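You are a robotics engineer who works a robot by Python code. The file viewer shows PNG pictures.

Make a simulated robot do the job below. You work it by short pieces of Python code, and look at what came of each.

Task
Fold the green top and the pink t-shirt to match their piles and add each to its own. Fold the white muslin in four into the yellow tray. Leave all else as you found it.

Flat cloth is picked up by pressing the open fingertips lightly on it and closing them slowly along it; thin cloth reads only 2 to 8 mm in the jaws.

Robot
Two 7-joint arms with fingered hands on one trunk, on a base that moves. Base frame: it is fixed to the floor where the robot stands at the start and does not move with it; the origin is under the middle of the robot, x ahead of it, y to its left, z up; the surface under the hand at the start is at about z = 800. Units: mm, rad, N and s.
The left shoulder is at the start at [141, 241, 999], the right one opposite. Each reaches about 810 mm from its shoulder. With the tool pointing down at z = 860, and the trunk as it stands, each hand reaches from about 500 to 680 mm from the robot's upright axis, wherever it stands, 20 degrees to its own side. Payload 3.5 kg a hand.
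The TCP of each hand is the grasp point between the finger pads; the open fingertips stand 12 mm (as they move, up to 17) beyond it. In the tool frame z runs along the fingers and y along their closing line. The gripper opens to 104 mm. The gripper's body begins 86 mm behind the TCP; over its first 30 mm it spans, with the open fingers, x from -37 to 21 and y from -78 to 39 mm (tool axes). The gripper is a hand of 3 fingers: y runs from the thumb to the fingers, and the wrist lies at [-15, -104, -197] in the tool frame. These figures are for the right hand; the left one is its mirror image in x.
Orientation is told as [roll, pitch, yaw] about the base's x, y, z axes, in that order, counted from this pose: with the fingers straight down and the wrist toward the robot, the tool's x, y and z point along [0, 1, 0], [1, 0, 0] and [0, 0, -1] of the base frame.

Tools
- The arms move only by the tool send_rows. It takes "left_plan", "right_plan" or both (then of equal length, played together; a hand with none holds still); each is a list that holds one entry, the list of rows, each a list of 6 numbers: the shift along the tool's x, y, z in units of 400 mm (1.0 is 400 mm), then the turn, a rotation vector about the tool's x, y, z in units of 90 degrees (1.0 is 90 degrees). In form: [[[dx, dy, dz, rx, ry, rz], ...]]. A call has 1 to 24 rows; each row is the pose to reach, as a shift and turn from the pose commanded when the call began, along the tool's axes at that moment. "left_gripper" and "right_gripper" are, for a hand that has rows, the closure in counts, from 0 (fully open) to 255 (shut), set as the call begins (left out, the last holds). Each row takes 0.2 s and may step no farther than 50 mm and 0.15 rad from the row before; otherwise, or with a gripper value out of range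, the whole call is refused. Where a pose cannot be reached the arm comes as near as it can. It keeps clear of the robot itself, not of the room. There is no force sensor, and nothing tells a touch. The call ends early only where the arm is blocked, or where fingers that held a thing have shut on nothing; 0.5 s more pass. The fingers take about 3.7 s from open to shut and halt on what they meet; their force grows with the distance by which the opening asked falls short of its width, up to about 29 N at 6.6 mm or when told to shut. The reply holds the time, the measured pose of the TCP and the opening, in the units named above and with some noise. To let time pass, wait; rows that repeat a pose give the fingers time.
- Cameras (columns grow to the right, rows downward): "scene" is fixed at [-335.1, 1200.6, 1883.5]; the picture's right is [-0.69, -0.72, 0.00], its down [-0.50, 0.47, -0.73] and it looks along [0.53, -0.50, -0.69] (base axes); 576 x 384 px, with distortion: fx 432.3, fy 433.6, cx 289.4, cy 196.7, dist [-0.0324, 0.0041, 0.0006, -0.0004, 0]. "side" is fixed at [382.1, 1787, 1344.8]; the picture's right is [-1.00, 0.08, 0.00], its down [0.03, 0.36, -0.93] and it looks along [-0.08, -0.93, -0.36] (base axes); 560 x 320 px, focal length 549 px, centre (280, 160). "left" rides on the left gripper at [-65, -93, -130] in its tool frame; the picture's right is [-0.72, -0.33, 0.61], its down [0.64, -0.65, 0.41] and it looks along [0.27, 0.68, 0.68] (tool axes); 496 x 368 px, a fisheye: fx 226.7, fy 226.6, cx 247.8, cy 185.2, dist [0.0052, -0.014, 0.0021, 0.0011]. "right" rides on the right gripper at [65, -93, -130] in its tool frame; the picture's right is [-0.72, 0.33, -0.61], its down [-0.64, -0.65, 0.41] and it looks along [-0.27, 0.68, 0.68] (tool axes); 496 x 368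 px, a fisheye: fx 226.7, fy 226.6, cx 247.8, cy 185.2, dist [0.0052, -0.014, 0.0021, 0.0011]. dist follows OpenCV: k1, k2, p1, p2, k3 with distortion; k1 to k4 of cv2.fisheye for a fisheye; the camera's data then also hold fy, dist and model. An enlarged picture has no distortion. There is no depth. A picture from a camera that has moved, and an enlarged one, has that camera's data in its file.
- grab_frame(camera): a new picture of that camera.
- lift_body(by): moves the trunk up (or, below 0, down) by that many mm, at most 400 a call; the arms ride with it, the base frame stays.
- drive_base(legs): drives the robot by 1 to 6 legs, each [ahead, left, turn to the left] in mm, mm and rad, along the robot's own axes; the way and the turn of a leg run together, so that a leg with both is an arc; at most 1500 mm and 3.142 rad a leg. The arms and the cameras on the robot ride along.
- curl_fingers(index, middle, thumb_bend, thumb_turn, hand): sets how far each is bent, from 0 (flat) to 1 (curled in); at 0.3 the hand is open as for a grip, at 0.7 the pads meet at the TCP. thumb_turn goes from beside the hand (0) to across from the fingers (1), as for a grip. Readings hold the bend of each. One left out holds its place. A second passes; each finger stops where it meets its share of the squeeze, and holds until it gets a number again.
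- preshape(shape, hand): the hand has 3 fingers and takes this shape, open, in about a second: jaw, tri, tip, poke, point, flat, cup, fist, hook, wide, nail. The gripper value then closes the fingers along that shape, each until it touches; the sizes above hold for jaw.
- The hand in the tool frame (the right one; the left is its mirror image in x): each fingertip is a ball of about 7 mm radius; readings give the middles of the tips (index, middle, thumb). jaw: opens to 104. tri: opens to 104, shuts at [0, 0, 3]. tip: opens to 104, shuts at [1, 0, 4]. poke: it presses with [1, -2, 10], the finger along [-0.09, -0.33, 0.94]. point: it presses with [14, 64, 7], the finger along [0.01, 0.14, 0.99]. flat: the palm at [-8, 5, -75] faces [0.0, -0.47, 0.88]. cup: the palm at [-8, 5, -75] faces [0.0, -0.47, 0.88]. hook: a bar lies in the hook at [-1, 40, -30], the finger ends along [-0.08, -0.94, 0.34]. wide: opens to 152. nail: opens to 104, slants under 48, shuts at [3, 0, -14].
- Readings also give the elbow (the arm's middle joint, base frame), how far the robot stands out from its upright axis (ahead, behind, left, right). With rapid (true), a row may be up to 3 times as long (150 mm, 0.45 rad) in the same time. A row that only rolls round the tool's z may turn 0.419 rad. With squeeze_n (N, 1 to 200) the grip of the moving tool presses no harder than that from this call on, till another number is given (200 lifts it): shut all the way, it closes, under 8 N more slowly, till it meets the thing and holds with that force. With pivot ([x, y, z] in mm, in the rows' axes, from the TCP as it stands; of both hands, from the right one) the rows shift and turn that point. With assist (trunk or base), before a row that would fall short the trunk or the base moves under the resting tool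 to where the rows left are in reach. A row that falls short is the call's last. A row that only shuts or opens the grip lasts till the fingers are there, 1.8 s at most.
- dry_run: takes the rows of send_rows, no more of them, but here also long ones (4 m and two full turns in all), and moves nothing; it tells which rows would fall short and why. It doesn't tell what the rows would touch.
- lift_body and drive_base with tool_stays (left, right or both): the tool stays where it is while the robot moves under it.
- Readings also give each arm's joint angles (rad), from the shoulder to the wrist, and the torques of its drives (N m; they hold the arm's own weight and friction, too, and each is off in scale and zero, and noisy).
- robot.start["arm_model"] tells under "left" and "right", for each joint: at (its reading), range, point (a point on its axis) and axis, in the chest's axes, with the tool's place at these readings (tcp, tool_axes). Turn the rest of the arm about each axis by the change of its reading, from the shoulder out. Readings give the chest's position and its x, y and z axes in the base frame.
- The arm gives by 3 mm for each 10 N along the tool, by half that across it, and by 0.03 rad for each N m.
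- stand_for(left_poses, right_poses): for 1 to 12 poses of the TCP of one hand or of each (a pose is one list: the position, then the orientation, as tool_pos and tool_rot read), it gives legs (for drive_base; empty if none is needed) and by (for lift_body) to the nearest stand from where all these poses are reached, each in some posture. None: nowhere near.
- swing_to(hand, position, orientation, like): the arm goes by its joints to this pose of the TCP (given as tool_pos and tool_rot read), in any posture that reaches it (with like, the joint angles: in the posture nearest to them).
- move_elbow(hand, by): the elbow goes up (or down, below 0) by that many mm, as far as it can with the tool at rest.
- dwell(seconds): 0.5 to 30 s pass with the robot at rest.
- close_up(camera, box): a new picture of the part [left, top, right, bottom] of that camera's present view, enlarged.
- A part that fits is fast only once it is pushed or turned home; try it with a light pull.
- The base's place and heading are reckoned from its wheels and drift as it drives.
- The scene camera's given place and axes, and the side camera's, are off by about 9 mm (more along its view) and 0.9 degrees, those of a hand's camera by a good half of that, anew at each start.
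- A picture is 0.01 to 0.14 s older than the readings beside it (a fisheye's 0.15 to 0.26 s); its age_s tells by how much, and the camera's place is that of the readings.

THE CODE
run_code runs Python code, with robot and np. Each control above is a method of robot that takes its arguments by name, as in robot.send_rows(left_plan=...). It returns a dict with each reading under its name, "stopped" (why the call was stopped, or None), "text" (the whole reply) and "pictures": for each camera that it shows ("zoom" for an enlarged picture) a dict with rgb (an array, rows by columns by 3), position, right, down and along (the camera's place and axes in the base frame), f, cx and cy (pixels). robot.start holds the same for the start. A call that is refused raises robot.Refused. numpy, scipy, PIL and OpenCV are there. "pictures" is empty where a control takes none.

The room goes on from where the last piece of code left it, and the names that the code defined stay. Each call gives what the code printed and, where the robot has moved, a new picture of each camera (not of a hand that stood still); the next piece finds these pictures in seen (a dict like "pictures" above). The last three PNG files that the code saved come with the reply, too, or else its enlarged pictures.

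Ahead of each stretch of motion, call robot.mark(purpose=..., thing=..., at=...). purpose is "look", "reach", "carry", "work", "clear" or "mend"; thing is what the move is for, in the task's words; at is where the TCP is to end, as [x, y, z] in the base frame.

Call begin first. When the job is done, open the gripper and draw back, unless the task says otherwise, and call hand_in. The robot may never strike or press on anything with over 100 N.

Request:
begin()

```text
The code runs in /workdir/runs/start0.
t: 0.0
left_tool_pos: [437.3, 371.3, 1030.4]
left_tool_rot: [0.0, 0.0, 0.0]
left_finger_gap: 103.7
left_shape: jaw
left_bend: [0.3, 0.3, 0.3, 0.97]
left_fingertips: [[-6.4, 58.9, 2.6], [10.9, 59.8, 4.0], [-0.1, -58.2, 2.0]]
left_joint angles: [2.557, 1.456, -1.323, 2.129, 1.7, -1.775, 0.688]
left_joint torques: [3.78, -4.31, 4.52, -2.54, -0.23, 0.54, -0.01]
left_elbow: [187.0, 537.0, 1042.0]
right_tool_pos: [538.8, -74.7, 1022.4]
right_tool_rot: [-0.002, 0.0, 0.0]
right_finger_gap: 103.5
right_shape: jaw
right_bend: [0.3, 0.3, 0.3, 0.97]
right_fingertips: [[6.1, 57.5, 3.1], [-11.3, 59.1, 5.2], [-0.2, -59.0, 2.1]]
right_joint angles: [2.424, 0.475, -1.405, 1.845, 1.478, -1.702, 1.353]
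right_joint torques: [12.9, 0.77, 4.28, -2.81, -0.6, 0.14, -0.05]
right_elbow: [385.0, -353.0, 1140.0]
trunk travel left (down, up): [-100.0, 654.0]
robot x, y, heading: [-0.8, -0.8, 0.005]
stands out: [620.0, 240.0, 600.0, 410.0]
chest position: [122.2, 0.0, 1006.0]
chest axes: [[0.9406, 0.0, -0.3395], [0.0, 1.0, 0.0], [0.3395, 0.0, 0.9406]]
at 0 s; pictures: scene, right, left, side
```

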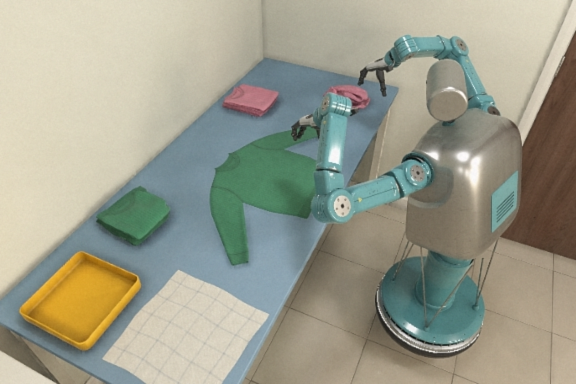

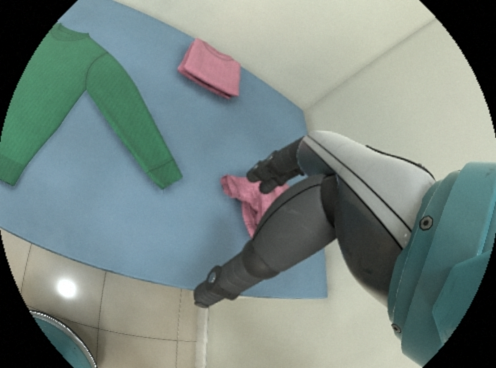

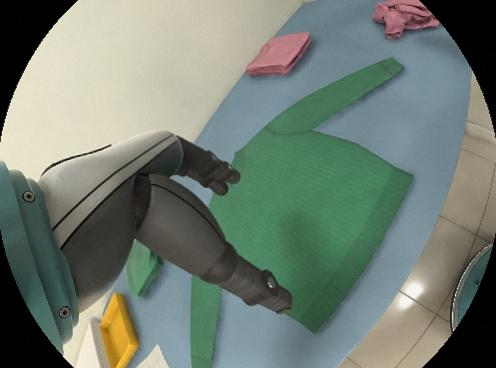

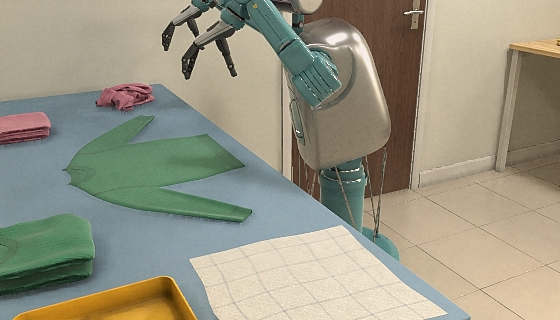

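```python
import numpy as np, cv2, json
from PIL import Image
print(robot.start.keys())
for k,v in robot.start['pictures'].items():
    print(k, {a:(b if a!='rgb' else b.shape) for a,b in v.items()})
print(robot.start['arm_model'])
r=robot.close_up(camera='scene', box=[85,175,185,255]); Image.fromarray(r['pictures']['zoom']['rgb']).save('a.png')
print({a:(b if a!='rgb' else b.shape) for a,b in r['pictures']['zoom'].items()})
r=robot.close_up(camera='scene', box=[205,65,301,129]); Image.fromarray(r['pictures']['zoom']['rgb']).save('b.png')
r=robot.close_up(camera='scene', box=[300,65,396,129]); Image.fromarray(r['pictures']['zoom']['rgb']).save('c.png')
```

```text
dict_keys(['stopped', 'text', 't', 'left_tool_pos', 'left_tool_rot', 'left_finger_gap', 'left_shape', 'left_bend', 'left_fingertips', 'left_joint angles', 'left_joint torques', 'left_elbow', 'right_tool_pos', 'right_tool_rot', 'right_finger_gap', 'right_shape', 'right_bend', 'right_fingertips', 'right_joint angles', 'right_joint torques', 'right_elbow', 'trunk travel left (down, up)', 'robot x, y, heading', 'stands out', 'chest position', 'chest axes', 'pictures', 'arm_model'])
scene {'position': array([-335.1, 1200.6, 1883.5]), 'right': array([-0.6895, -0.7243,  0.    ]), 'down': array([-0.4982,  0.4742, -0.7258]), 'along': array([ 0.5257, -0.5004, -0.6879]), 'f': 432.3, 'cx': 289.4, 'cy': 196.7, 'fy': 433.6, 'dist': array([-0.0324,  0.0041,  0.0006, -0.0004,  0.    ]), 'model': 'radial', 'age_s': 0.094, 'rgb': (384, 576, 3)}
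right {'position': array([ 444.7,   -9.4, 1152.2]), 'right': array([ 0.3252, -0.7175,  0.616 ]), 'down': array([-0.6526, -0.6417, -0.4029]), 'along': array([ 0.6843, -0.2709, -0.6769]), 'f': 226.7, 'cx': 247.8, 'cy': 185.2, 'fy': 226.6, 'dist': array([ 0.0052, -0.014 ,  0.0021,  0.0011]), 'model': 'fisheye', 'age_s': 0.225, 'rgb': (368, 496, 3)}
left {'position': array([ 343.5,  306.4, 1159.7]), 'right': array([-0.3256, -0.7208, -0.6119]), 'down': array([-0.652 ,  0.6399, -0.4068]), 'along': array([ 0.6847,  0.2664, -0.6783]), 'f': 226.7, 'cx': 247.8, 'cy': 185.2, 'fy': 226.6, 'dist': array([ 0.0052, -0.014 ,  0.0021,  0.0011]), 'model': 'fisheye', 'age_s': 0.189, 'rgb': (368, 496, 3)}
side {'position': array([ 382.1, 1787. , 1344.8]), 'right': array([-0.9964,  0.0844,  0.    ]), 'down': array([ 0.0302,  0.3569, -0.9337]), 'along': array([-0.0788, -0.9303, -0.3581]), 'f': 548.8, 'cx': 280.0, 'cy': 160.0, 'age_s': 0.053, 'rgb': (320, 560, 3)}
{'left': {'at': [2.55673, 1.4556, -1.32244, 2.12983, 1.69995, -1.77535, 0.68818], 'range': [[-1.15192, 2.96706], [-0.40143, 2.56563], [-2.56563, 2.56563], [0.03491, 2.51327], [-2.86234, 2.86234], [-2.00713, 2.00713], [-3.00197, 3.00197]], 'point': [[20.0, 173.5, 0.0], [20.0, 240.5, 0.0], [25.7, 330.4, 8.7], [48.5, 536.9, 55.9], [76.7, 504.1, 138.9], [122.8, 386.4, 279.9], [168.8, 386.4, 249.8]], 'axis': [[0.0, -1.0, 0.0], [-0.8338, 0.0, 0.5521], [-0.0635, -0.9934, -0.0958], [0.943, -0.0283, -0.3316], [-0.2433, 0.6214, -0.7448], [-0.3467, -0.7728, -0.5315], [-0.8376, 0.0, 0.5462]], 'slides': [False, False, False, False, False, False, False], 'tcp': [288.1, 371.3, 129.9], 'tool_axes': [[-0.0004, 1.0, -0.0007], [0.9403, 0.0006, 0.3402], [0.3402, -0.0005, -0.9403]]}, 'right': {'at': [2.42426, 0.4749, -1.40499, 1.84411, 1.47812, -1.70205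, 1.35176], 'range': [[-1.15192, 2.96706], [-0.40143, 2.56563], [-2.56563, 2.56563], [0.03491, 2.51327], [-2.86234, 2.86234], [-2.00713, 2.00713], [-3.00197, 3.00197]], 'point': [[20.0, -173.5, 0.0], [20.0, -240.5, 0.0], [72.9, -281.9, 60.6], [201.3, -353.2, 215.0], [219.5, -272.9, 259.4], [221.0, -89.6, 306.8], [267.1, -89.6, 276.8]], 'axis': [[0.0, -1.0, 0.0], [0.7535, 0.0, -0.6574], [0.5847, -0.4573, 0.6701], [-0.7928, -0.1468, 0.5915], [0.008, 0.968, 0.2509], [0.5335, -0.2163, 0.8177], [0.8375, -0.0005, -0.5465]], 'slides': [False, False, False, False, False, False, False], 'tcp': [386.3, -74.7, 156.8], 'tool_axes': [[-0.0001, 1.0, -0.0011], [0.9405, 0.0005, 0.3399], [0.3399, -0.001, -0.9405]]}}
{'position': array([-335.1, 1200.6, 1883.5]), 'right': array([-0.6895, -0.7243,  0.    ]), 'down': array([-0.4982,  0.4742, -0.7258]), 'along': array([ 0.5257, -0.5004, -0.6879]), 'f': 2066.6, 'cx': 1029.7, 'cy': 104.1, 'age_s': 0.094, 'rgb': (384, 576, 3)}
at 0 s; pictures: a.png, b.png, c.png
```

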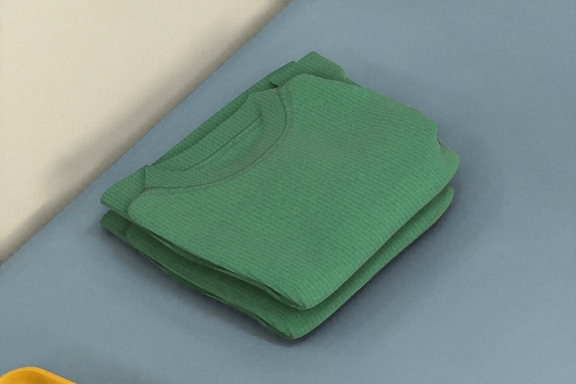

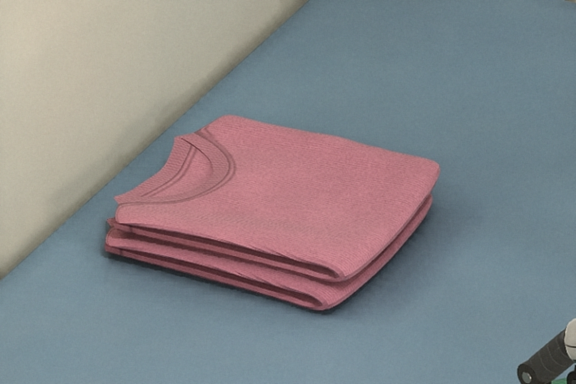

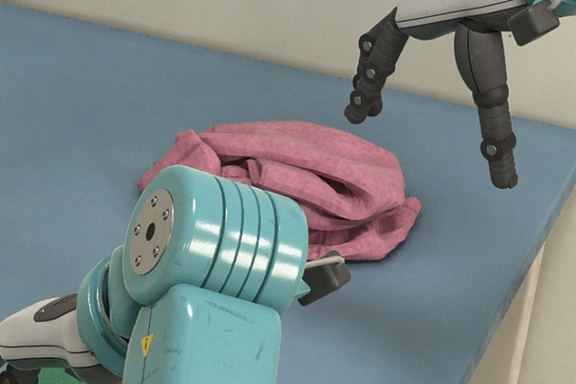

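```python
from scipy.spatial.transform import Rotation as Rot
def ray(p,uv):
    uv=np.atleast_2d(np.array(uv,float))
    fx=p['f']; fy=p.get('fy',fx)
    K=np.array([[fx,0,p['cx']],[0,fy,p['cy']],[0,0,1]])
    m=p.get('model')
    if m=='fisheye':
        x=(uv[:,0]-p['cx'])/fx; y=(uv[:,1]-p['cy'])/fy
        td=np.hypot(x,y); th=td.copy(); k=p['dist']
        for _ in range(20):
            th=td/(1+k[0]*th**2+k[1]*th**4+k[2]*th**6+k[3]*th**8)
        s=np.sin(th)/np.maximum(td,1e-9)
        d=np.stack([x*s,y*s,np.cos(th)],1)
    else:
        if m=='radial':
            n=cv2.undistortPoints(uv.reshape(-1,1,2),K,np.array(p['dist'])).reshape(-1,2)
        else:
            n=np.stack([(uv[:,0]-p['cx'])/fx,(uv[:,1]-p['cy'])/fy],1)
        d=np.c_[n,np.ones(len(n))]
    M=np.stack([p['right'],p['down'],p['along']],0)
    d=d@M
    return d/np.linalg.norm(d,axis=1)[:,None]
def onz(p,uv,z=800):
    d=ray(p,uv); o=np.array(p['position'])
    t=(z-o[2])/d[:,2]
    return o+d*t[:,None]
def proj(p,P):
    P=np.atleast_2d(np.array(P,float))
    M=np.stack([p['right'],p['down'],p['along']],0)
    c=(P-np.array(p['position']))@M.T
    fx=p['f']; fy=p.get('fy',fx); m=p.get('model')
    if m=='fisheye':
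        r=np.hypot(c[:,0],c[:,1]); th=np.arctan2(r,c[:,2]); k=p['dist']
        td=th*(1+k[0]*th**2+k[1]*th**4+k[2]*th**6+k[3]*th**8)
        x=c[:,0]/np.maximum(r,1e-9)*td; y=c[:,1]/np.maximum(r,1e-9)*td
        bad=th>1.45
        x[bad]=1e3
    else:
        x=c[:,0]/c[:,2]; y=c[:,1]/c[:,2]
        if m=='radial':
            k1,k2,p1,p2,k3=p['dist']; r2=x*x+y*y
            f=1+k1*r2+k2*r2*r2+k3*r2**3
            x,y=x*f+2*p1*x*y+p2*(r2+2*x*x), y*f+p1*(r2+2*y*y)+2*p2*x*y
        x[c[:,2]<=0]=1e3
    return np.stack([x*fx+p['cx'],y*fy+p['cy']],1)
def tri(obs):
    A=np.zeros((3,3)); b=np.zeros(3)
    for p,uv in obs:
        d=ray(p,uv)[0]; o=np.array(p['position']); Q=np.eye(3)-np.outer(d,d); A+=Q; b+=Q@o
    X=np.linalg.solve(A,b)
    return X,[np.round(proj(p,X)[0]-np.array(uv),1) for p,uv in obs]
def ortho(p,x0,x1,y0,y1,z=800,s=1.0,grid=50,name=None):
    # picture: up = +x, left = +y
    H=int((x1-x0)*s); W=int((y1-y0)*s)
    xs=x1-(np.arange(H)+.5)/s; ys=y1-(np.arange(W)+.5)/s
    X,Y=np.meshgrid(xs,ys,indexing='ij')
    uv=proj(p,np.stack([X.ravel(),Y.ravel(),np.full(X.size,z)],1)).astype(np.float32)
    im=cv2.remap(p['rgb'],uv[:,0].reshape(H,W),uv[:,1].reshape(H,W),cv2.INTER_CUBIC)
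    if grid:
        ov=im.copy()
        for x in range(int(np.ceil(x0/grid))*grid,int(x1)+1,grid):
            v=int(round((x1-x)*s)); cv2.line(ov,(0,v),(W,v),(255,255,255),1)
        for y in range(int(np.ceil(y0/grid))*grid,int(y1)+1,grid):
            u=int(round((y1-y)*s)); cv2.line(ov,(u,0),(u,H),(255,255,255),1)
        im=cv2.addWeighted(ov,.25,im,.75,0)
        g2=grid if grid*s>=45 else grid*2
        for x in range(int(np.ceil(x0/g2))*g2,int(x1)+1,g2):
            cv2.putText(im,str(x),(2,int((x1-x)*s)+4),0,.38,(255,255,0),1,cv2.LINE_AA)
        for y in range(int(np.ceil(y0/g2))*g2,int(y1)+1,g2):
            cv2.putText(im,str(y),(int((y1-y)*s)-12,10),0,.38,(255,255,0),1,cv2.LINE_AA)
    if name: Image.fromarray(im).save(name)
    return im
def zoom(cam,box,name=None):
    p=robot.close_up(camera=cam,box=[int(b) for b in box])['pictures']['zoom']
    if name: Image.fromarray(p['rgb']).save(name)
    return p
S0=robot.start['pictures']
ortho(S0['scene'],250,1150,-600,1400,s=.6,name='a.png')
zg=zoom('side',[0,200,120,300],'b.png')
zt=zoom('side',[55,100,275,230],'c.png')
```

```text
at 0 s; pictures: a.png, b.png, c.png
```

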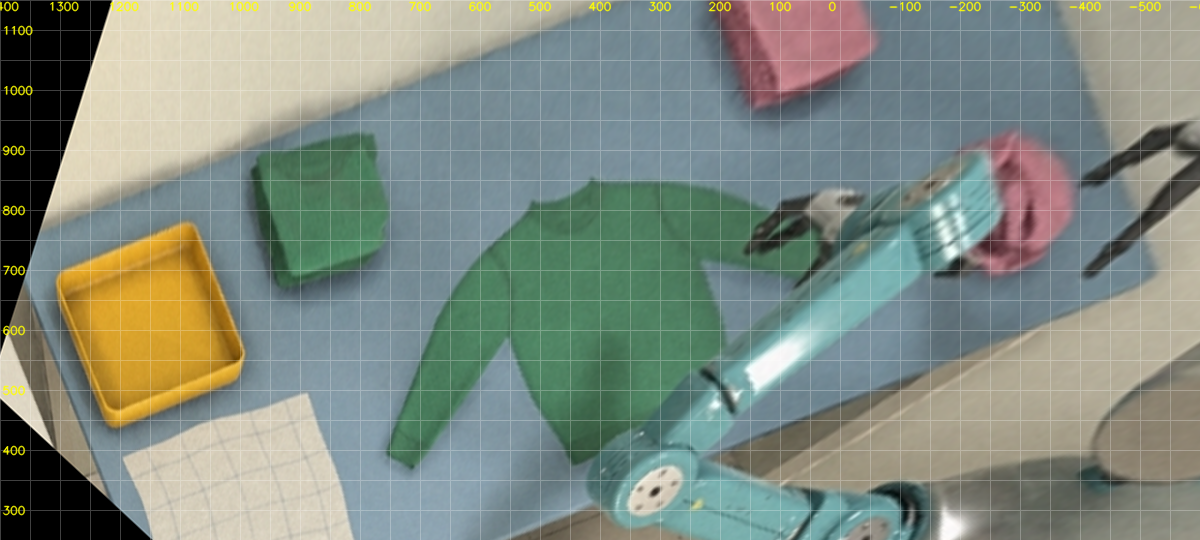

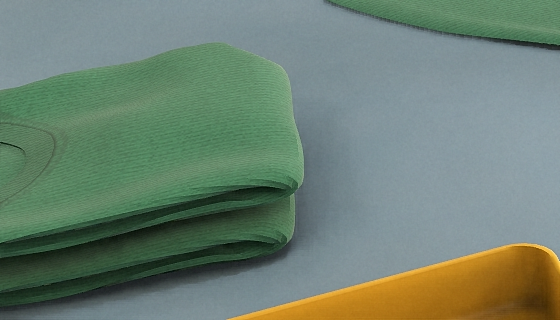

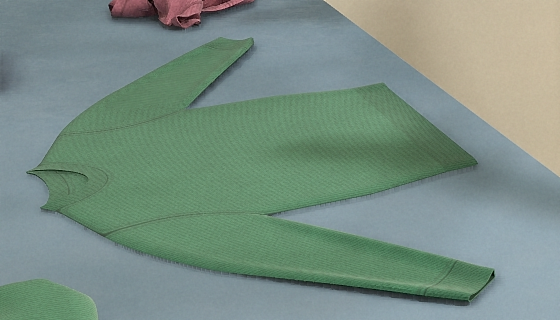

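```python
z1=zoom('scene',[195,130,275,185],'a.png')
z2=zoom('side',[50,150,110,200],'b.png')
z3=zoom('right',[20,0,140,90],'c.png')
```

```text
at 0 s; pictures: a.png, b.png, c.png
```

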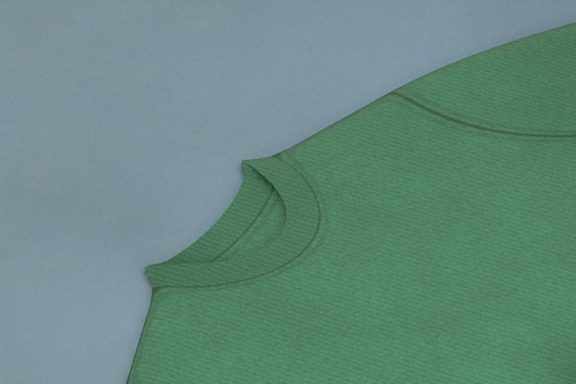

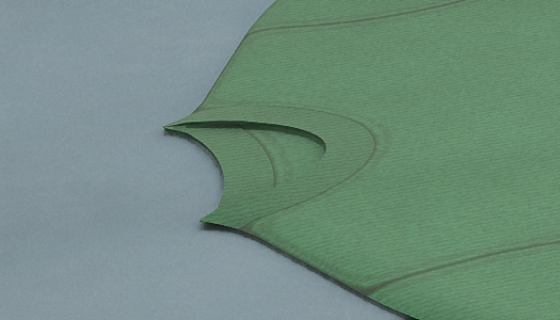

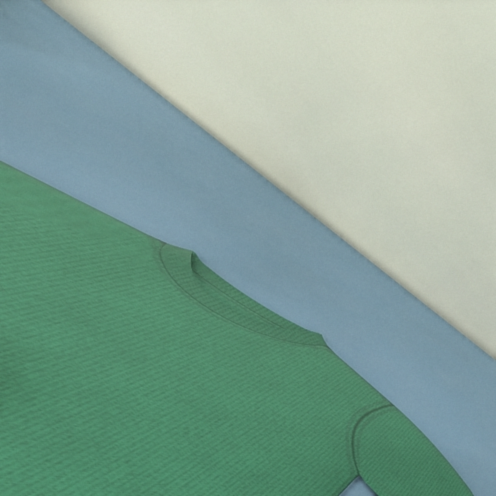

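```python
ortho(S0['left'],250,1250,-500,1000,s=.7,name='a.png')
ortho(S0['right'],250,1250,-700,800,s=.7,name='b.png')
ortho(S0['side'],-50,1250,-600,1400,s=.55,name='c.png')
```

```text
at 0 s; pictures: a.png, b.png, c.png
```

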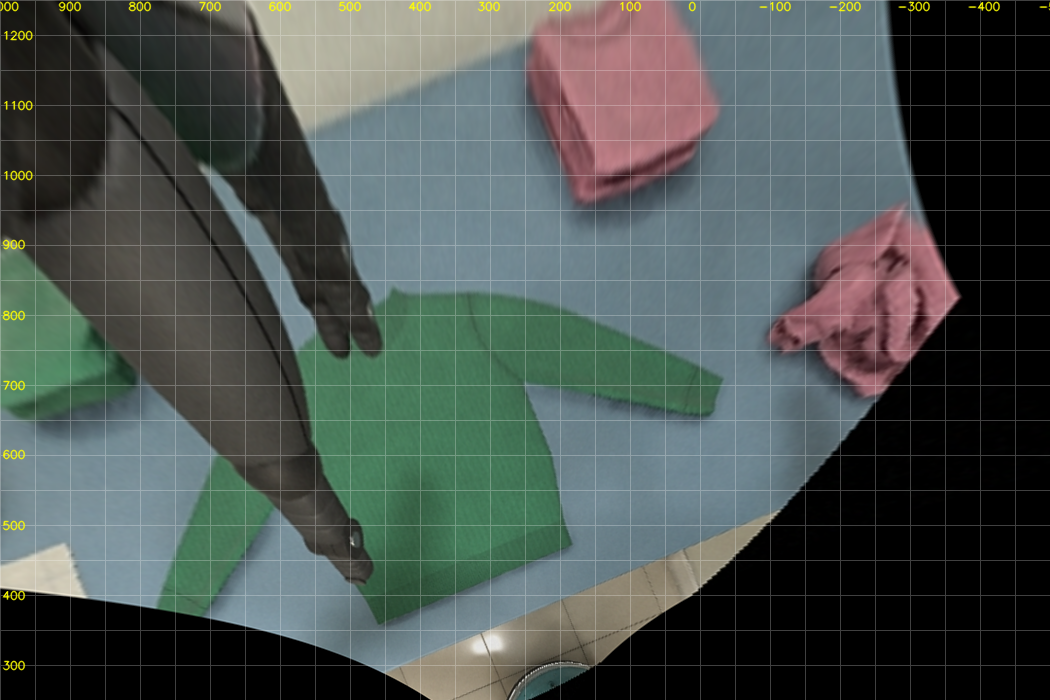

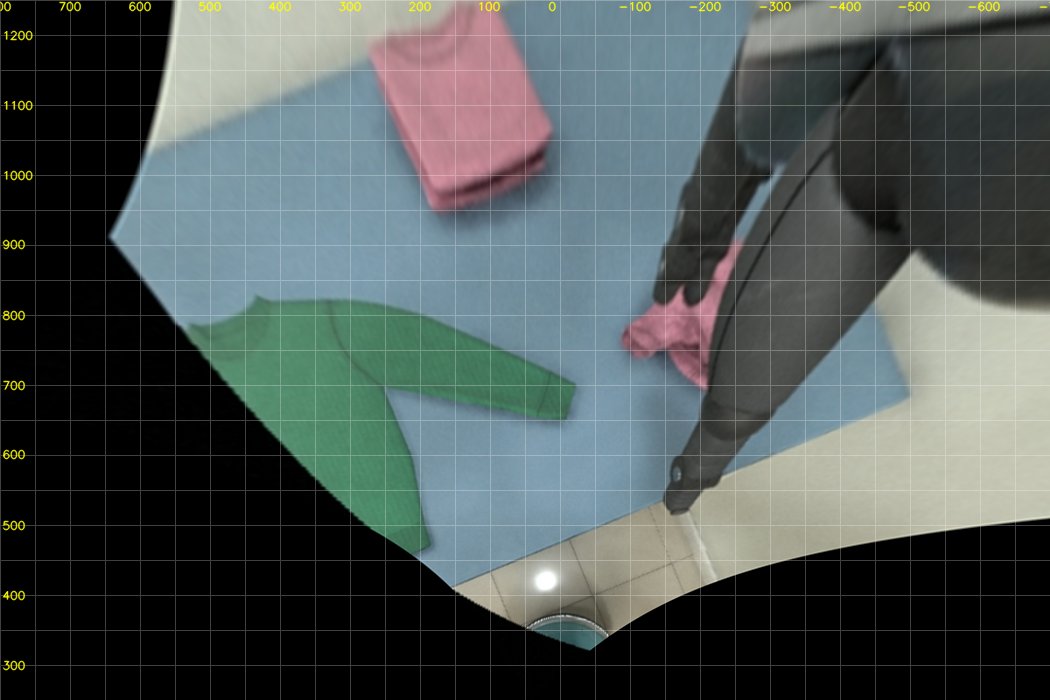

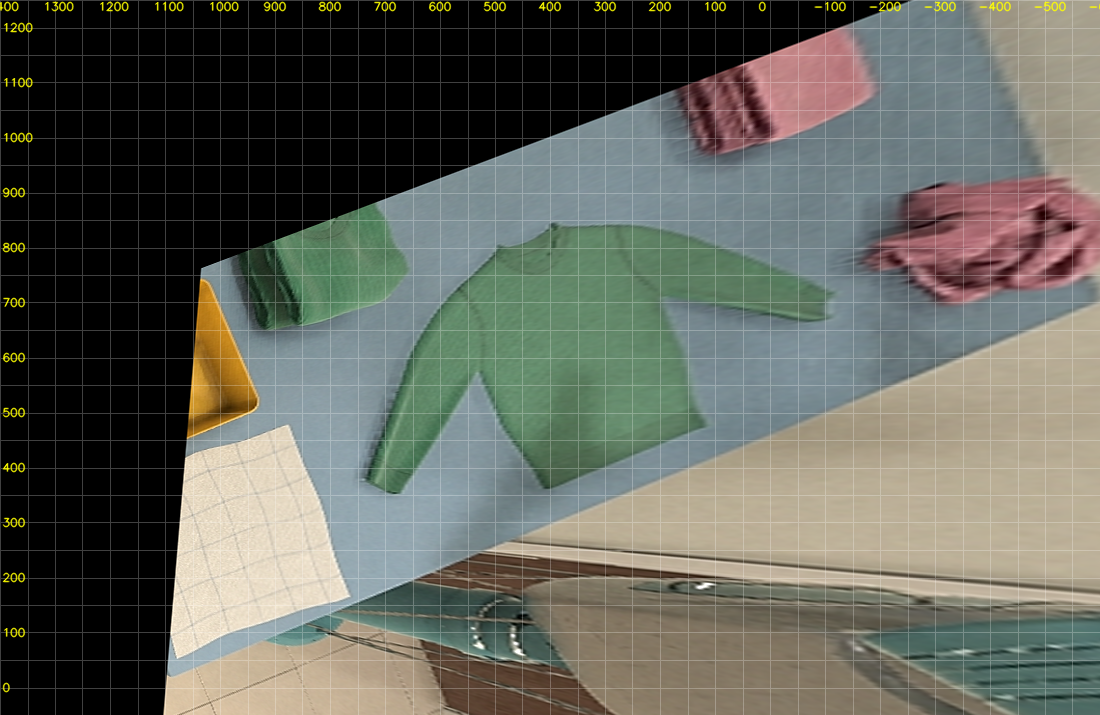

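```python
from scipy.optimize import least_squares
AM=robot.start['arm_model']
R0=np.array([[0,1,0],[1,0,0],[0,0,-1]],float).T  # columns = tool axes
def rpy2R(rpy): return Rot.from_euler('xyz',rpy).as_matrix()@R0
def R2rpy(R): return Rot.from_matrix(R@R0.T).as_euler('xyz')
def rodr(a,t):
    K=np.array([[0,-a[2],a[1]],[a[2],0,-a[0]],[-a[1],a[0],0]])
    return np.eye(3)+np.sin(t)*K+(1-np.cos(t))*K@K
_AM={h:dict(at=np.array(AM[h]['at']),rng=np.array(AM[h]['range']),pt=np.array(AM[h]['point']),ax=np.array(AM[h]['axis'])/np.linalg.norm(AM[h]['axis'],axis=1)[:,None],tcp=np.array(AM[h]['tcp']),R=np.array(AM[h]['tool_axes']).T) for h in ('left','right')}
def fk(h,q,full=False):
    m=_AM[h]; R=np.eye(3); t=np.zeros(3); pts=[];axs=[]
    for i in range(7):
        p=R@m['pt'][i]+t; a=R@m['ax'][i]; pts.append(p); axs.append(a)
        Ri=rodr(a,q[i]-m['at'][i]); R=Ri@R; t=Ri@(t-p)+p
    P=R@m['tcp']+t; RR=R@m['R']
    return (P,RR,np.array(pts),np.array(axs)) if full else (P,RR)
def ik(h,P,R,q0,it=60,marg=0.03):
    m=_AM[h]; q=np.array(q0,float); lo=m['rng'][:,0]+marg; hi=m['rng'][:,1]-marg
    for k in range(it):
        p,r,pts,axs=fk(h,q,True)
        e=np.r_[(P-p)/300,Rot.from_matrix(R@r.T).as_rotvec()]
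        if np.linalg.norm(e)<2e-3: return q,True
        J=np.r_[np.cross(axs,p-pts).T/300,axs.T]
        w=np.ones(7)
        for _ in range(3):
            Jw=J*w; dq=w*(Jw.T@np.linalg.solve(Jw@Jw.T+2e-3*np.eye(6),e))
            bad=((q<=lo+1e-6)&(dq<0))|((q>=hi-1e-6)&(dq>0))
            if not bad.any(): break
            w[bad]=0
        n=np.abs(dq).max()
        if n>.3: dq*=.3/n
        q=np.clip(q+dq,lo,hi)
    return q,False
def chest(x,z,pitch):
    return np.array([x,0,z]), Rot.from_euler('y',pitch).as_matrix()
def reachmap(h,ch,rpy,z=810):
    c,C=ch; R=C.T@rpy2R(rpy)
    ys=list(range(500,-451,-50))
    print('     '+''.join('%-4d'%y if y%200==0 else '' for y in ys))
    for x in range(900,249,-50):
        s=''
        for y in ys:
            q,ok=ik(h,C.T@(np.array([x,y,z])-c),R,_AM[h]['at'],it=40)
            s+=('#' if ok else '.')+('|' if y==0 else '')
        print(x,s)
ch0=chest(122,1006,.346)
for yaw in (0,45,90):
    print('right yaw',yaw); reachmap('right',ch0,[0,0,np.radians(yaw)])
import time
```

```text
right yaw 0
     400 200 0   -200-400
900 ...........|.........
850 ...........|.........
800 ...........|########.
750 .........##|#########
700 ........###|#########
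650 .......####|#########
600 .......####|#########
550 .......####|#########
500 .......####|#########
450 .......####|#......##
400 .......####|........#
350 ........###|........#
300 .........#.|.........
250 ...........|.........
right yaw 45
     400 200 0   -200-400
900 ...........|.........
850 ...........|.........
800 ...........|.........
750 ..........#|#######..
700 ........###|#########
650 .......####|#########
600 ......#####|#########
550 .....######|#########
500 .....######|#########
450 .....######|#########
400 .....######|.....####
350 ......####.|......###
300 ......###..|.......##
250 ........#..|.......##
right yaw 90
     400 200 0   -200-400
900 ...........|.........
850 ...........|.........
800 ...........|.........
750 ...........|.........
700 ...........|####.....
650 ........###|#######..
600 .......####|#########
550 ......#####|#########
500 .....######|#########
450 .....######|#########
400 .....######|#########
350 .....######|....#####
300 .....#####.|......###
250 ......###..|......###
at 0 s; pictures: none, as the robot has not moved
```

```python
TH=np.radians(21.7)
def T2B(P):
    P=np.array(P,float); c,s=np.cos(TH),np.sin(TH); Q=P.copy()
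    Q[...,0]=c*P[...,0]-s*P[...,1]; Q[...,1]=s*P[...,0]+c*P[...,1]; return Q
def B2T(P):
    P=np.array(P,float); c,s=np.cos(TH),np.sin(TH); Q=P.copy()
    Q[...,0]=c*P[...,0]+s*P[...,1]; Q[...,1]=-s*P[...,0]+c*P[...,1]; return Q
CORR={c:(np.eye(3),np.zeros(3)) for c in ('scene','side','left','right')}
def camM(p): return np.stack([p['right'],p['down'],p['along']],1)
def fix(p,cam,full=None):
    # correction is kept in the axes of the unzoomed camera
    M=camM(full if full is not None else p); dR,dt=CORR[cam]
    W=M@dR@M.T; q=dict(p)
    for k in ('right','down','along'): q[k]=W@np.array(p[k])
    q['position']=np.array(p['position'])+M@dt
    return q
def frame(cam): return robot.grab_frame(camera=cam)['pictures'][cam]
def zoomc(cam,box,name=None,full=None):
    if full is None: full=frame(cam)
    return fix(zoom(cam,box,name),cam,full)
def drawgrid(im,u0,u1,v0,v1,s,grid):
    H,W=im.shape[:2]; ov=im.copy()
    for x in range(int(np.ceil(u0/grid))*grid,int(u1)+1,grid):
        v=int(round((u1-x)*s)); cv2.line(ov,(0,v),(W,v),(255,255,255),1)
    for y in range(int(np.ceil(v0/grid))*grid,int(v1)+1,grid):
        u=int(round((v1-y)*s)); cv2.line(ov,(u,0),(u,H),(255,255,255),1)
    im=cv2.addWeighted(ov,.2,im,.8,0)
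    g2=grid if grid*s>=40 else grid*2
    for x in range(int(np.ceil(u0/g2))*g2,int(u1)+1,g2):
        cv2.putText(im,str(x),(2,int((u1-x)*s)+4),0,.38,(255,255,0),1,cv2.LINE_AA)
    for y in range(int(np.ceil(v0/g2))*g2,int(v1)+1,g2):
        cv2.putText(im,str(y),(int((v1-y)*s)-12,10),0,.38,(255,255,0),1,cv2.LINE_AA)
    return im
def plan(cam,u0,u1,v0,v1,z=800,s=1.5,grid=50,name=None,mag=3,gain=1.0):
    full=frame(cam); pf=fix(full,cam); h,w=full['rgb'].shape[:2]
    H=int((u1-u0)*s); W=int((v1-v0)*s)
    U,V=np.meshgrid(u1-(np.arange(H)+.5)/s,v1-(np.arange(W)+.5)/s,indexing='ij')
    P=T2B(np.stack([U.ravel(),V.ravel(),np.full(U.size,float(z))],1))
    uv=proj(pf,P).astype(np.float32)
    im=cv2.remap(full['rgb'],uv[:,0].reshape(H,W),uv[:,1].reshape(H,W),cv2.INTER_CUBIC)
    if mag>1:
        ins=(uv[:,0]>=0)&(uv[:,0]<w)&(uv[:,1]>=0)&(uv[:,1]<h)
        tw,th=int(w/mag),int((h if cam in('scene','side') else w)/mag); sw,sh=int(tw*.85),int(th*.85)
        if ins.any():
            a0,b0=uv[ins].min(0); a1,b1=uv[ins].max(0)
            for a in np.arange(a0,a1,sw):
                for b in np.arange(b0,b1,sh):
                    m=ins&(uv[:,0]>=a)&(uv[:,0]<a+sw)&(uv[:,1]>=b)&(uv[:,1]<b+sh)
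                    if m.sum()<20: continue
                    l=int(np.clip(a-(tw-sw)/2,0,w-tw)); t=int(np.clip(b-(th-sh)/2,0,h-th))
                    try: zp=fix(zoom(cam,[l,t,l+tw,t+th]),cam,full)
                    except robot.Refused: continue
                    q=proj(zp,P).astype(np.float32); hh,ww=zp['rgb'].shape[:2]
                    m&=(q[:,0]>=0)&(q[:,0]<=ww-1)&(q[:,1]>=0)&(q[:,1]<=hh-1)
                    ti=cv2.remap(zp['rgb'],q[:,0].reshape(H,W),q[:,1].reshape(H,W),cv2.INTER_LINEAR)
                    im[m.reshape(H,W)]=ti[m.reshape(H,W)]
    if gain!=1: im=np.clip(im*float(gain),0,255).astype(np.uint8)
    raw=im.copy()
    if grid: im=drawgrid(im,u0,u1,v0,v1,s,grid)
    if name: Image.fromarray(im).save(name)
    return dict(raw=raw,im=im,u1=u1,v1=v1,s=s,z=z,cam=pf,full=full)
def pl2T(pl,px):
    px=np.atleast_2d(np.array(px,float))
    return np.stack([pl['u1']-(px[:,1]+.5)/pl['s'],pl['v1']-(px[:,0]+.5)/pl['s'],np.full(len(px),pl['z'])],1)
t0=time.time()
PS=plan('scene',380,1200,-800,1150,s=.75,name='a.png')
PD=plan('side',380,1200,-800,1150,s=.75,name='b.png')
print(time.time()-t0)
```

```text
8.092225790023804
at 0 s; pictures: a.png, b.png
```

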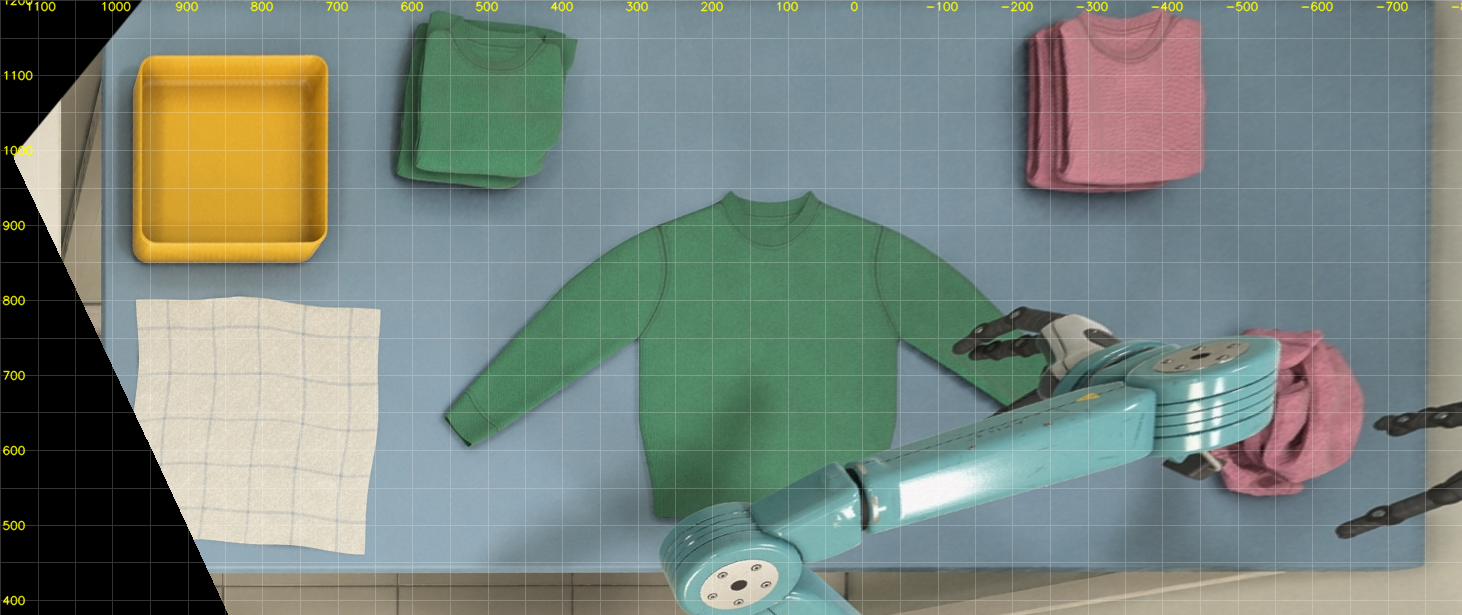

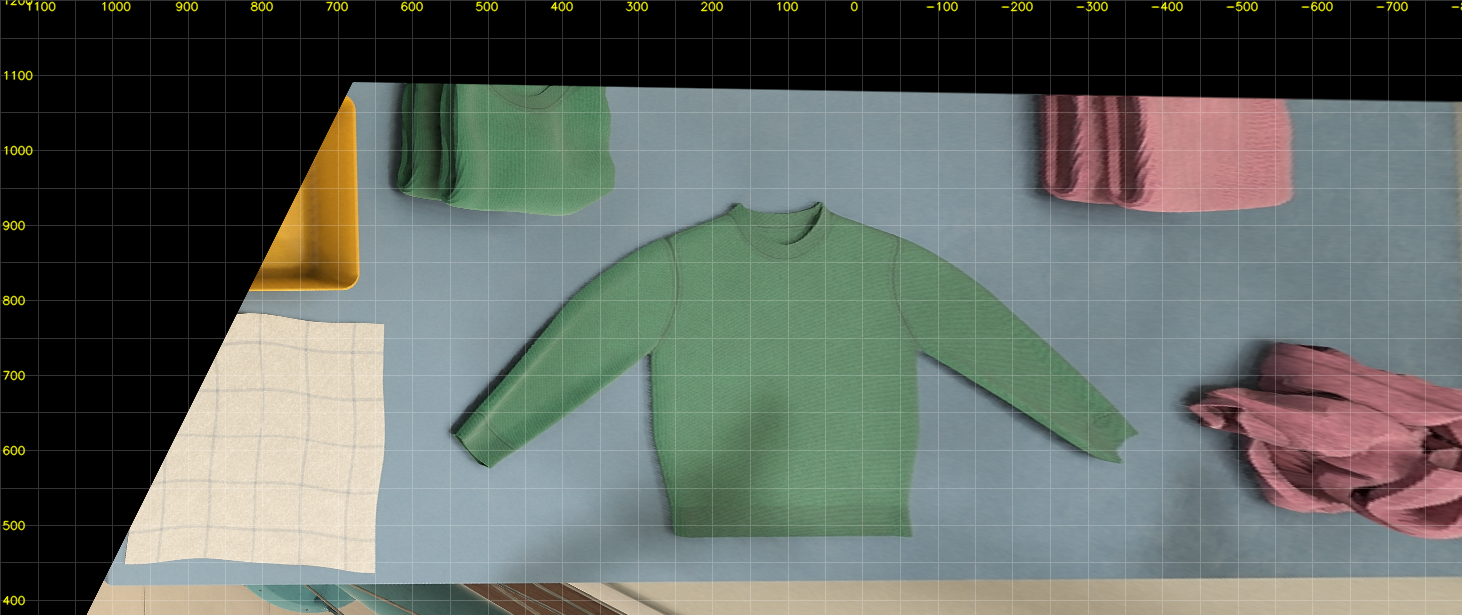

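```python
PL=plan('left',380,1200,-800,1150,s=.75,name='a.png')
PR=plan('right',380,1200,-800,1150,s=.75,name='b.png')
ST=robot.start
def tips(st,h):
    R=rpy2R(st[h+'_tool_rot']); return np.array(st[h+'_tool_pos'])+np.array(st[h+'_fingertips'])@R.T
ims=[];ZT={}
for cam in('scene','side'):
    row=[]
    for h in('left','right'):
        T=tips(ST,h); c=proj(S0[cam],T); m=(c.min(0)+c.max(0))/2
        w,hh=(72,48) if cam=='scene' else (84,48)
        z=zoom(cam,[m[0]-w/2,m[1]-hh/2,m[0]+w/2,m[1]+hh/2]); ZT[cam,h]=z
        im=z['rgb'].copy()
        for q in proj(z,T): cv2.circle(im,(int(round(q[0])),int(round(q[1]))),3,(255,0,0),1)
        print(cam,h,np.round(proj(z,T),1).tolist(), z['f'])
        I=np.zeros((384,576,3),np.uint8); I[:im.shape[0],:im.shape[1]]=im; row.append(I)
    ims.append(np.hstack(row))
Image.fromarray(np.vstack(ims)).save('c.png')
```

```text
scene left [[207.7, 127.5], [176.5, 146.3], [402.0, 258.5]] 3450.9
scene right [[190.2, 156.6], [209.4, 147.2], [384.7, 237.6]] 3423.0
side left [[134.3, 159.9], [129.1, 173.4], [435.4, 156.3]] 3658.7
side right [[165.2, 168.3], [165.9, 166.3], [400.8, 160.5]] 3658.7
at 0 s; pictures: a.png, b.png, c.png
```

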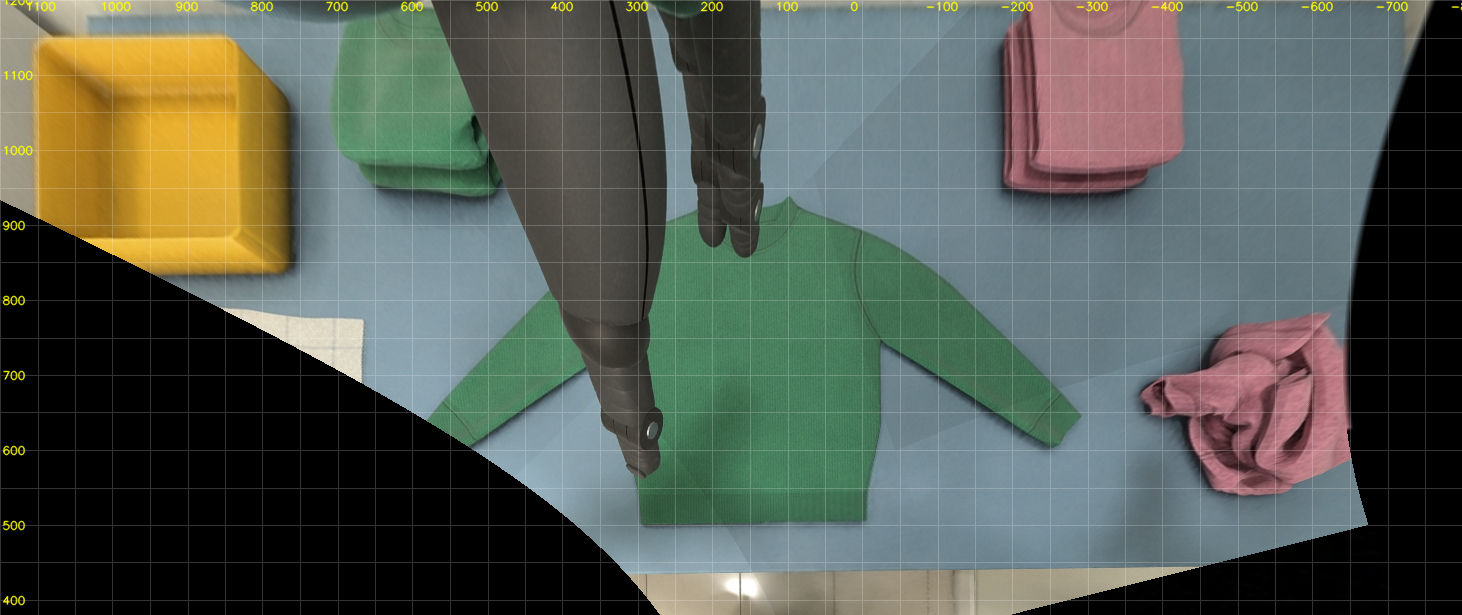

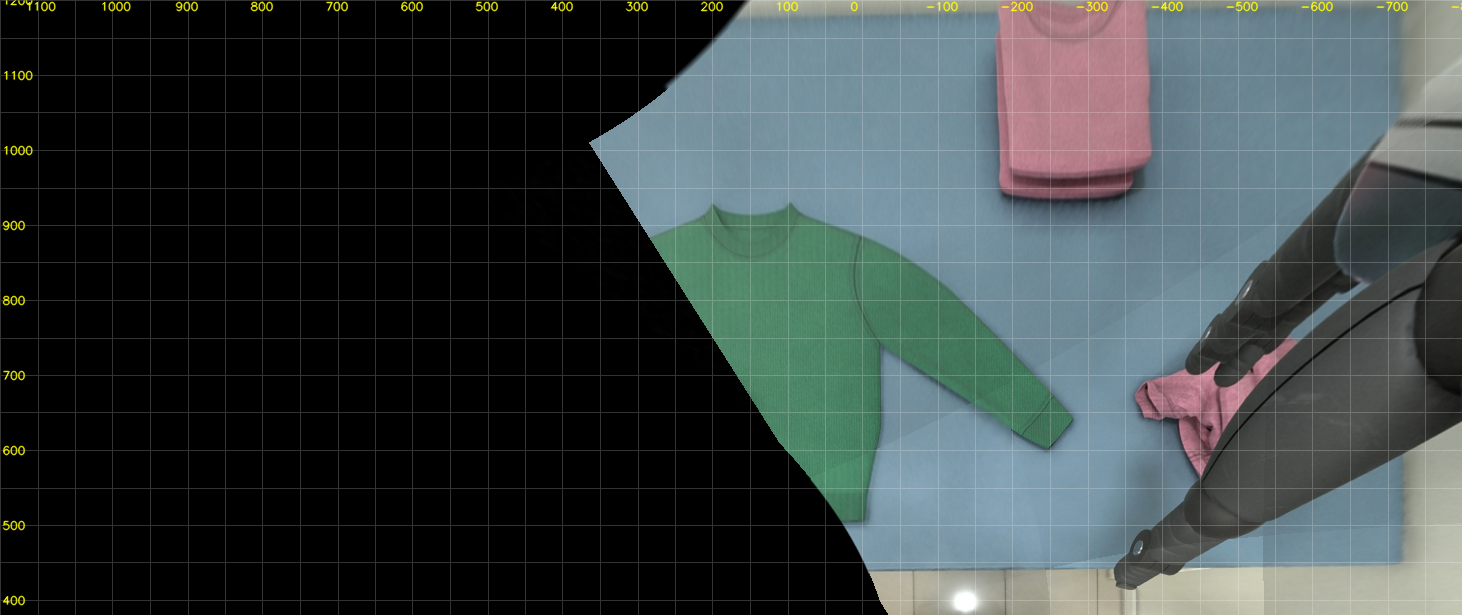

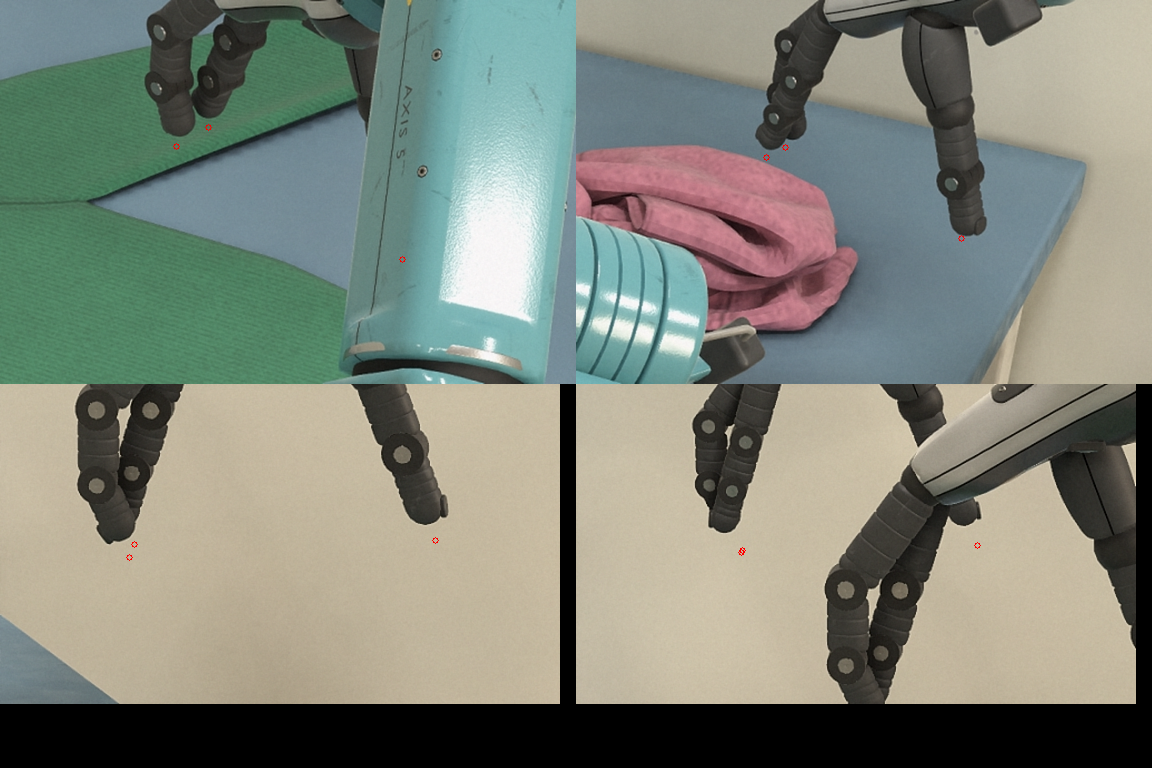

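```python
F={'scene':(PS,dict(nL=(730,191),nR=(811,191),sL=(659,225),sR=(882,224),aL=(639,339),aR=(899,339),cLo=(444,416),cLi=(470,447),m1=(380,310),m2=(365,554),tc=(1424,566),hL=(655,519))),
'side':(PD,dict(nL=(738,204),nR=(821,203),sL=(666,237),sR=(899,236),aL=(651,351),aR=(918,350),cLo=(452,432),cLi=(490,467),cRo=(1137,433),cRi=(1122,462),hL=(673,537),hR=(912,536),m1=(384,324),m2=(375,573))),
'left':(PL,dict(nR=(789,196),sR=(862,229),aR=(881,340),cRo=(1081,415),cRi=(1057,448),hL=(641,525),hR=(866,520),m1=(363,320))),
'right':(PR,dict(nL=(712,204),nR=(790,203),sR=(861,236),aR=(881,343),cRo=(1074,419),cRi=(1049,450),hR=(865,521),tc=(1402,565)))}
OBS=[]  # cam, nominal full cam, direction in cam axes, point name or known xyz, sigma(rad)
for cam,(pl,d) in F.items():
    for n,px in d.items():
        P=T2B(pl2T(pl,px))[0]; v=P-S0[cam]['position']; v/=np.linalg.norm(v)
        OBS.append((cam,S0[cam],camM(S0[cam]).T@v,n,0.001 if cam in('scene','side') else 0.003))
for cam,h,i,uv in [('scene','left',0,(209,104)),('scene','left',1,(178,121)),('scene','right',0,(193,136)),('scene','right',1,(219,127)),('scene','right',2,(389,220)),('side','left',1,(119,141)),('side','left',2,(425,124)),('side','right',0,(149,135)),('side','right',2,(387,128))]:
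    OBS.append((cam,S0[cam],camM(S0[cam]).T@ray(ZT[cam,h],uv)[0],tips(ST,h)[i],0.0013))
CAMS=['scene','side','left','right']
def bundle(OBS,HP):
    names=sorted({o[3] for o in OBS if isinstance(o[3],str)})
    x0=[np.zeros(24),[800.]]
    for n in names:
        o=[o for o in OBS if isinstance(o[3],str) and o[3]==n][0]; d=camM(o[1])@o[2]; p=o[1]['position']; x0.append(p+d*(800-p[2])/d[2])
    x0=np.concatenate(x0)
    def res(x):
        r=[]
        for i,c in enumerate(CAMS):
            k=1 if i<2 else .55
            r+=list(x[6*i:6*i+3]/(0.011*k))+list(x[6*i+3:6*i+6]/(np.array([6,6,10])*k))
        r.append((x[24]-800)/10)
        pts={n:x[25+3*j:28+3*j] for j,n in enumerate(names)}
        for n in names:
            h,s=HP.get(n,(4,3)); r.append((pts[n][2]-x[24]-h)/s)
        for cam,p,d,n,sg in OBS:
            i=CAMS.index(cam); M=camM(p); P=pts[n] if isinstance(n,str) else n
            v=Rot.from_rotvec(x[6*i:6*i+3]).as_matrix().T@(M.T@(P-p['position'])-x[6*i+3:6*i+6]); v/=np.linalg.norm(v)
            r+=list((v-d)/sg)
        return np.array(r)
    s=least_squares(res,x0,loss='soft_l1',f_scale=2,x_scale='jac'); x=s.x
    cov=np.linalg.inv(s.jac.T@s.jac)
    print('cost',s.cost,'table z',x[24],'+-',cov[24,24]**.5)
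    for i,c in enumerate(CAMS):
        print(c,np.round(np.degrees(x[6*i:6*i+3]),2),np.round(x[6*i+3:6*i+6],1)); CORR[c]=(Rot.from_rotvec(x[6*i:6*i+3]).as_matrix(),x[6*i+3:6*i+6].copy())
    return {n:x[25+3*j:28+3*j] for j,n in enumerate(names)},x[24]
HP=dict(m1=(1,1),m2=(1,1),tc=(0,2))
pts,ZT0=bundle(OBS,HP)
for n,p in pts.items(): print(n,np.round(B2T(p),1))
```

```text
cost 17.003600711418066 table z 801.8182382157311 +- 1.8267442853123994
scene [-0.37  0.   -0.52] [ 0.9  0.9 -1.6]
side [-0.58  0.12  0.39] [-0.6 -1.2  3.9]
left [0.13 0.13 0.21] [ 1.  -0.4  0.2]
right [0.02 0.08 0.12] [ 2.7 -0.1 -4.7]
aL [736.8 315.  803.6]
aR [739.  -25.1 804.8]
cLi [592.1 537.1 808.4]
cLo [632.9 572.1 804. ]
cRi [ 596.3 -249.6  808.9]
cRo [ 636.7 -281.7  808.3]
hL [498.5 292.1 804. ]
hR [503.1  -3.8 805.6]
m1 [772.4 657.  803.1]
m2 [450.6 673.6 802.9]
nL [928.1 200.8 805. ]
nR [928.6  95.4 805.3]
sL [884.9 292.3 804.2]
sR [8.856e+02 5.000e-01 8.053e+02]
tc [ 443.4 -724.6  801.8]
at 0 s; pictures: none, as the robot has not moved
```

```python
a=plan('scene',880,1220,380,720,z=845,s=2)['im']; b=plan('left',880,1220,380,720,z=845,s=2,mag=5)['im']
Image.fromarray(np.hstack([a,b])).save('a.png')
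a=plan('scene',880,1220,-450,-110,z=840,s=1.5)['im']; b=plan('left',880,1220,-450,-110,z=840,s=1.5,mag=5)['im']; c=plan('right',880,1220,-450,-110,z=840,s=1.5,mag=5)['im']
Image.fromarray(np.hstack([a,b,c])).save('b.png')
a=zoom('right',[170,30,250,110])['rgb']; b=zoom('left',[240,15,320,95])['rgb']; c=zoom('side',[0,100,84,148])['rgb']
I=np.zeros((496,496*2+560,3),np.uint8); I[:,:496]=a; I[:,496:992]=b; I[:320,992:]=c
Image.fromarray(I).save('c.png')
```

```text
at 0 s; pictures: a.png, b.png, c.png
```

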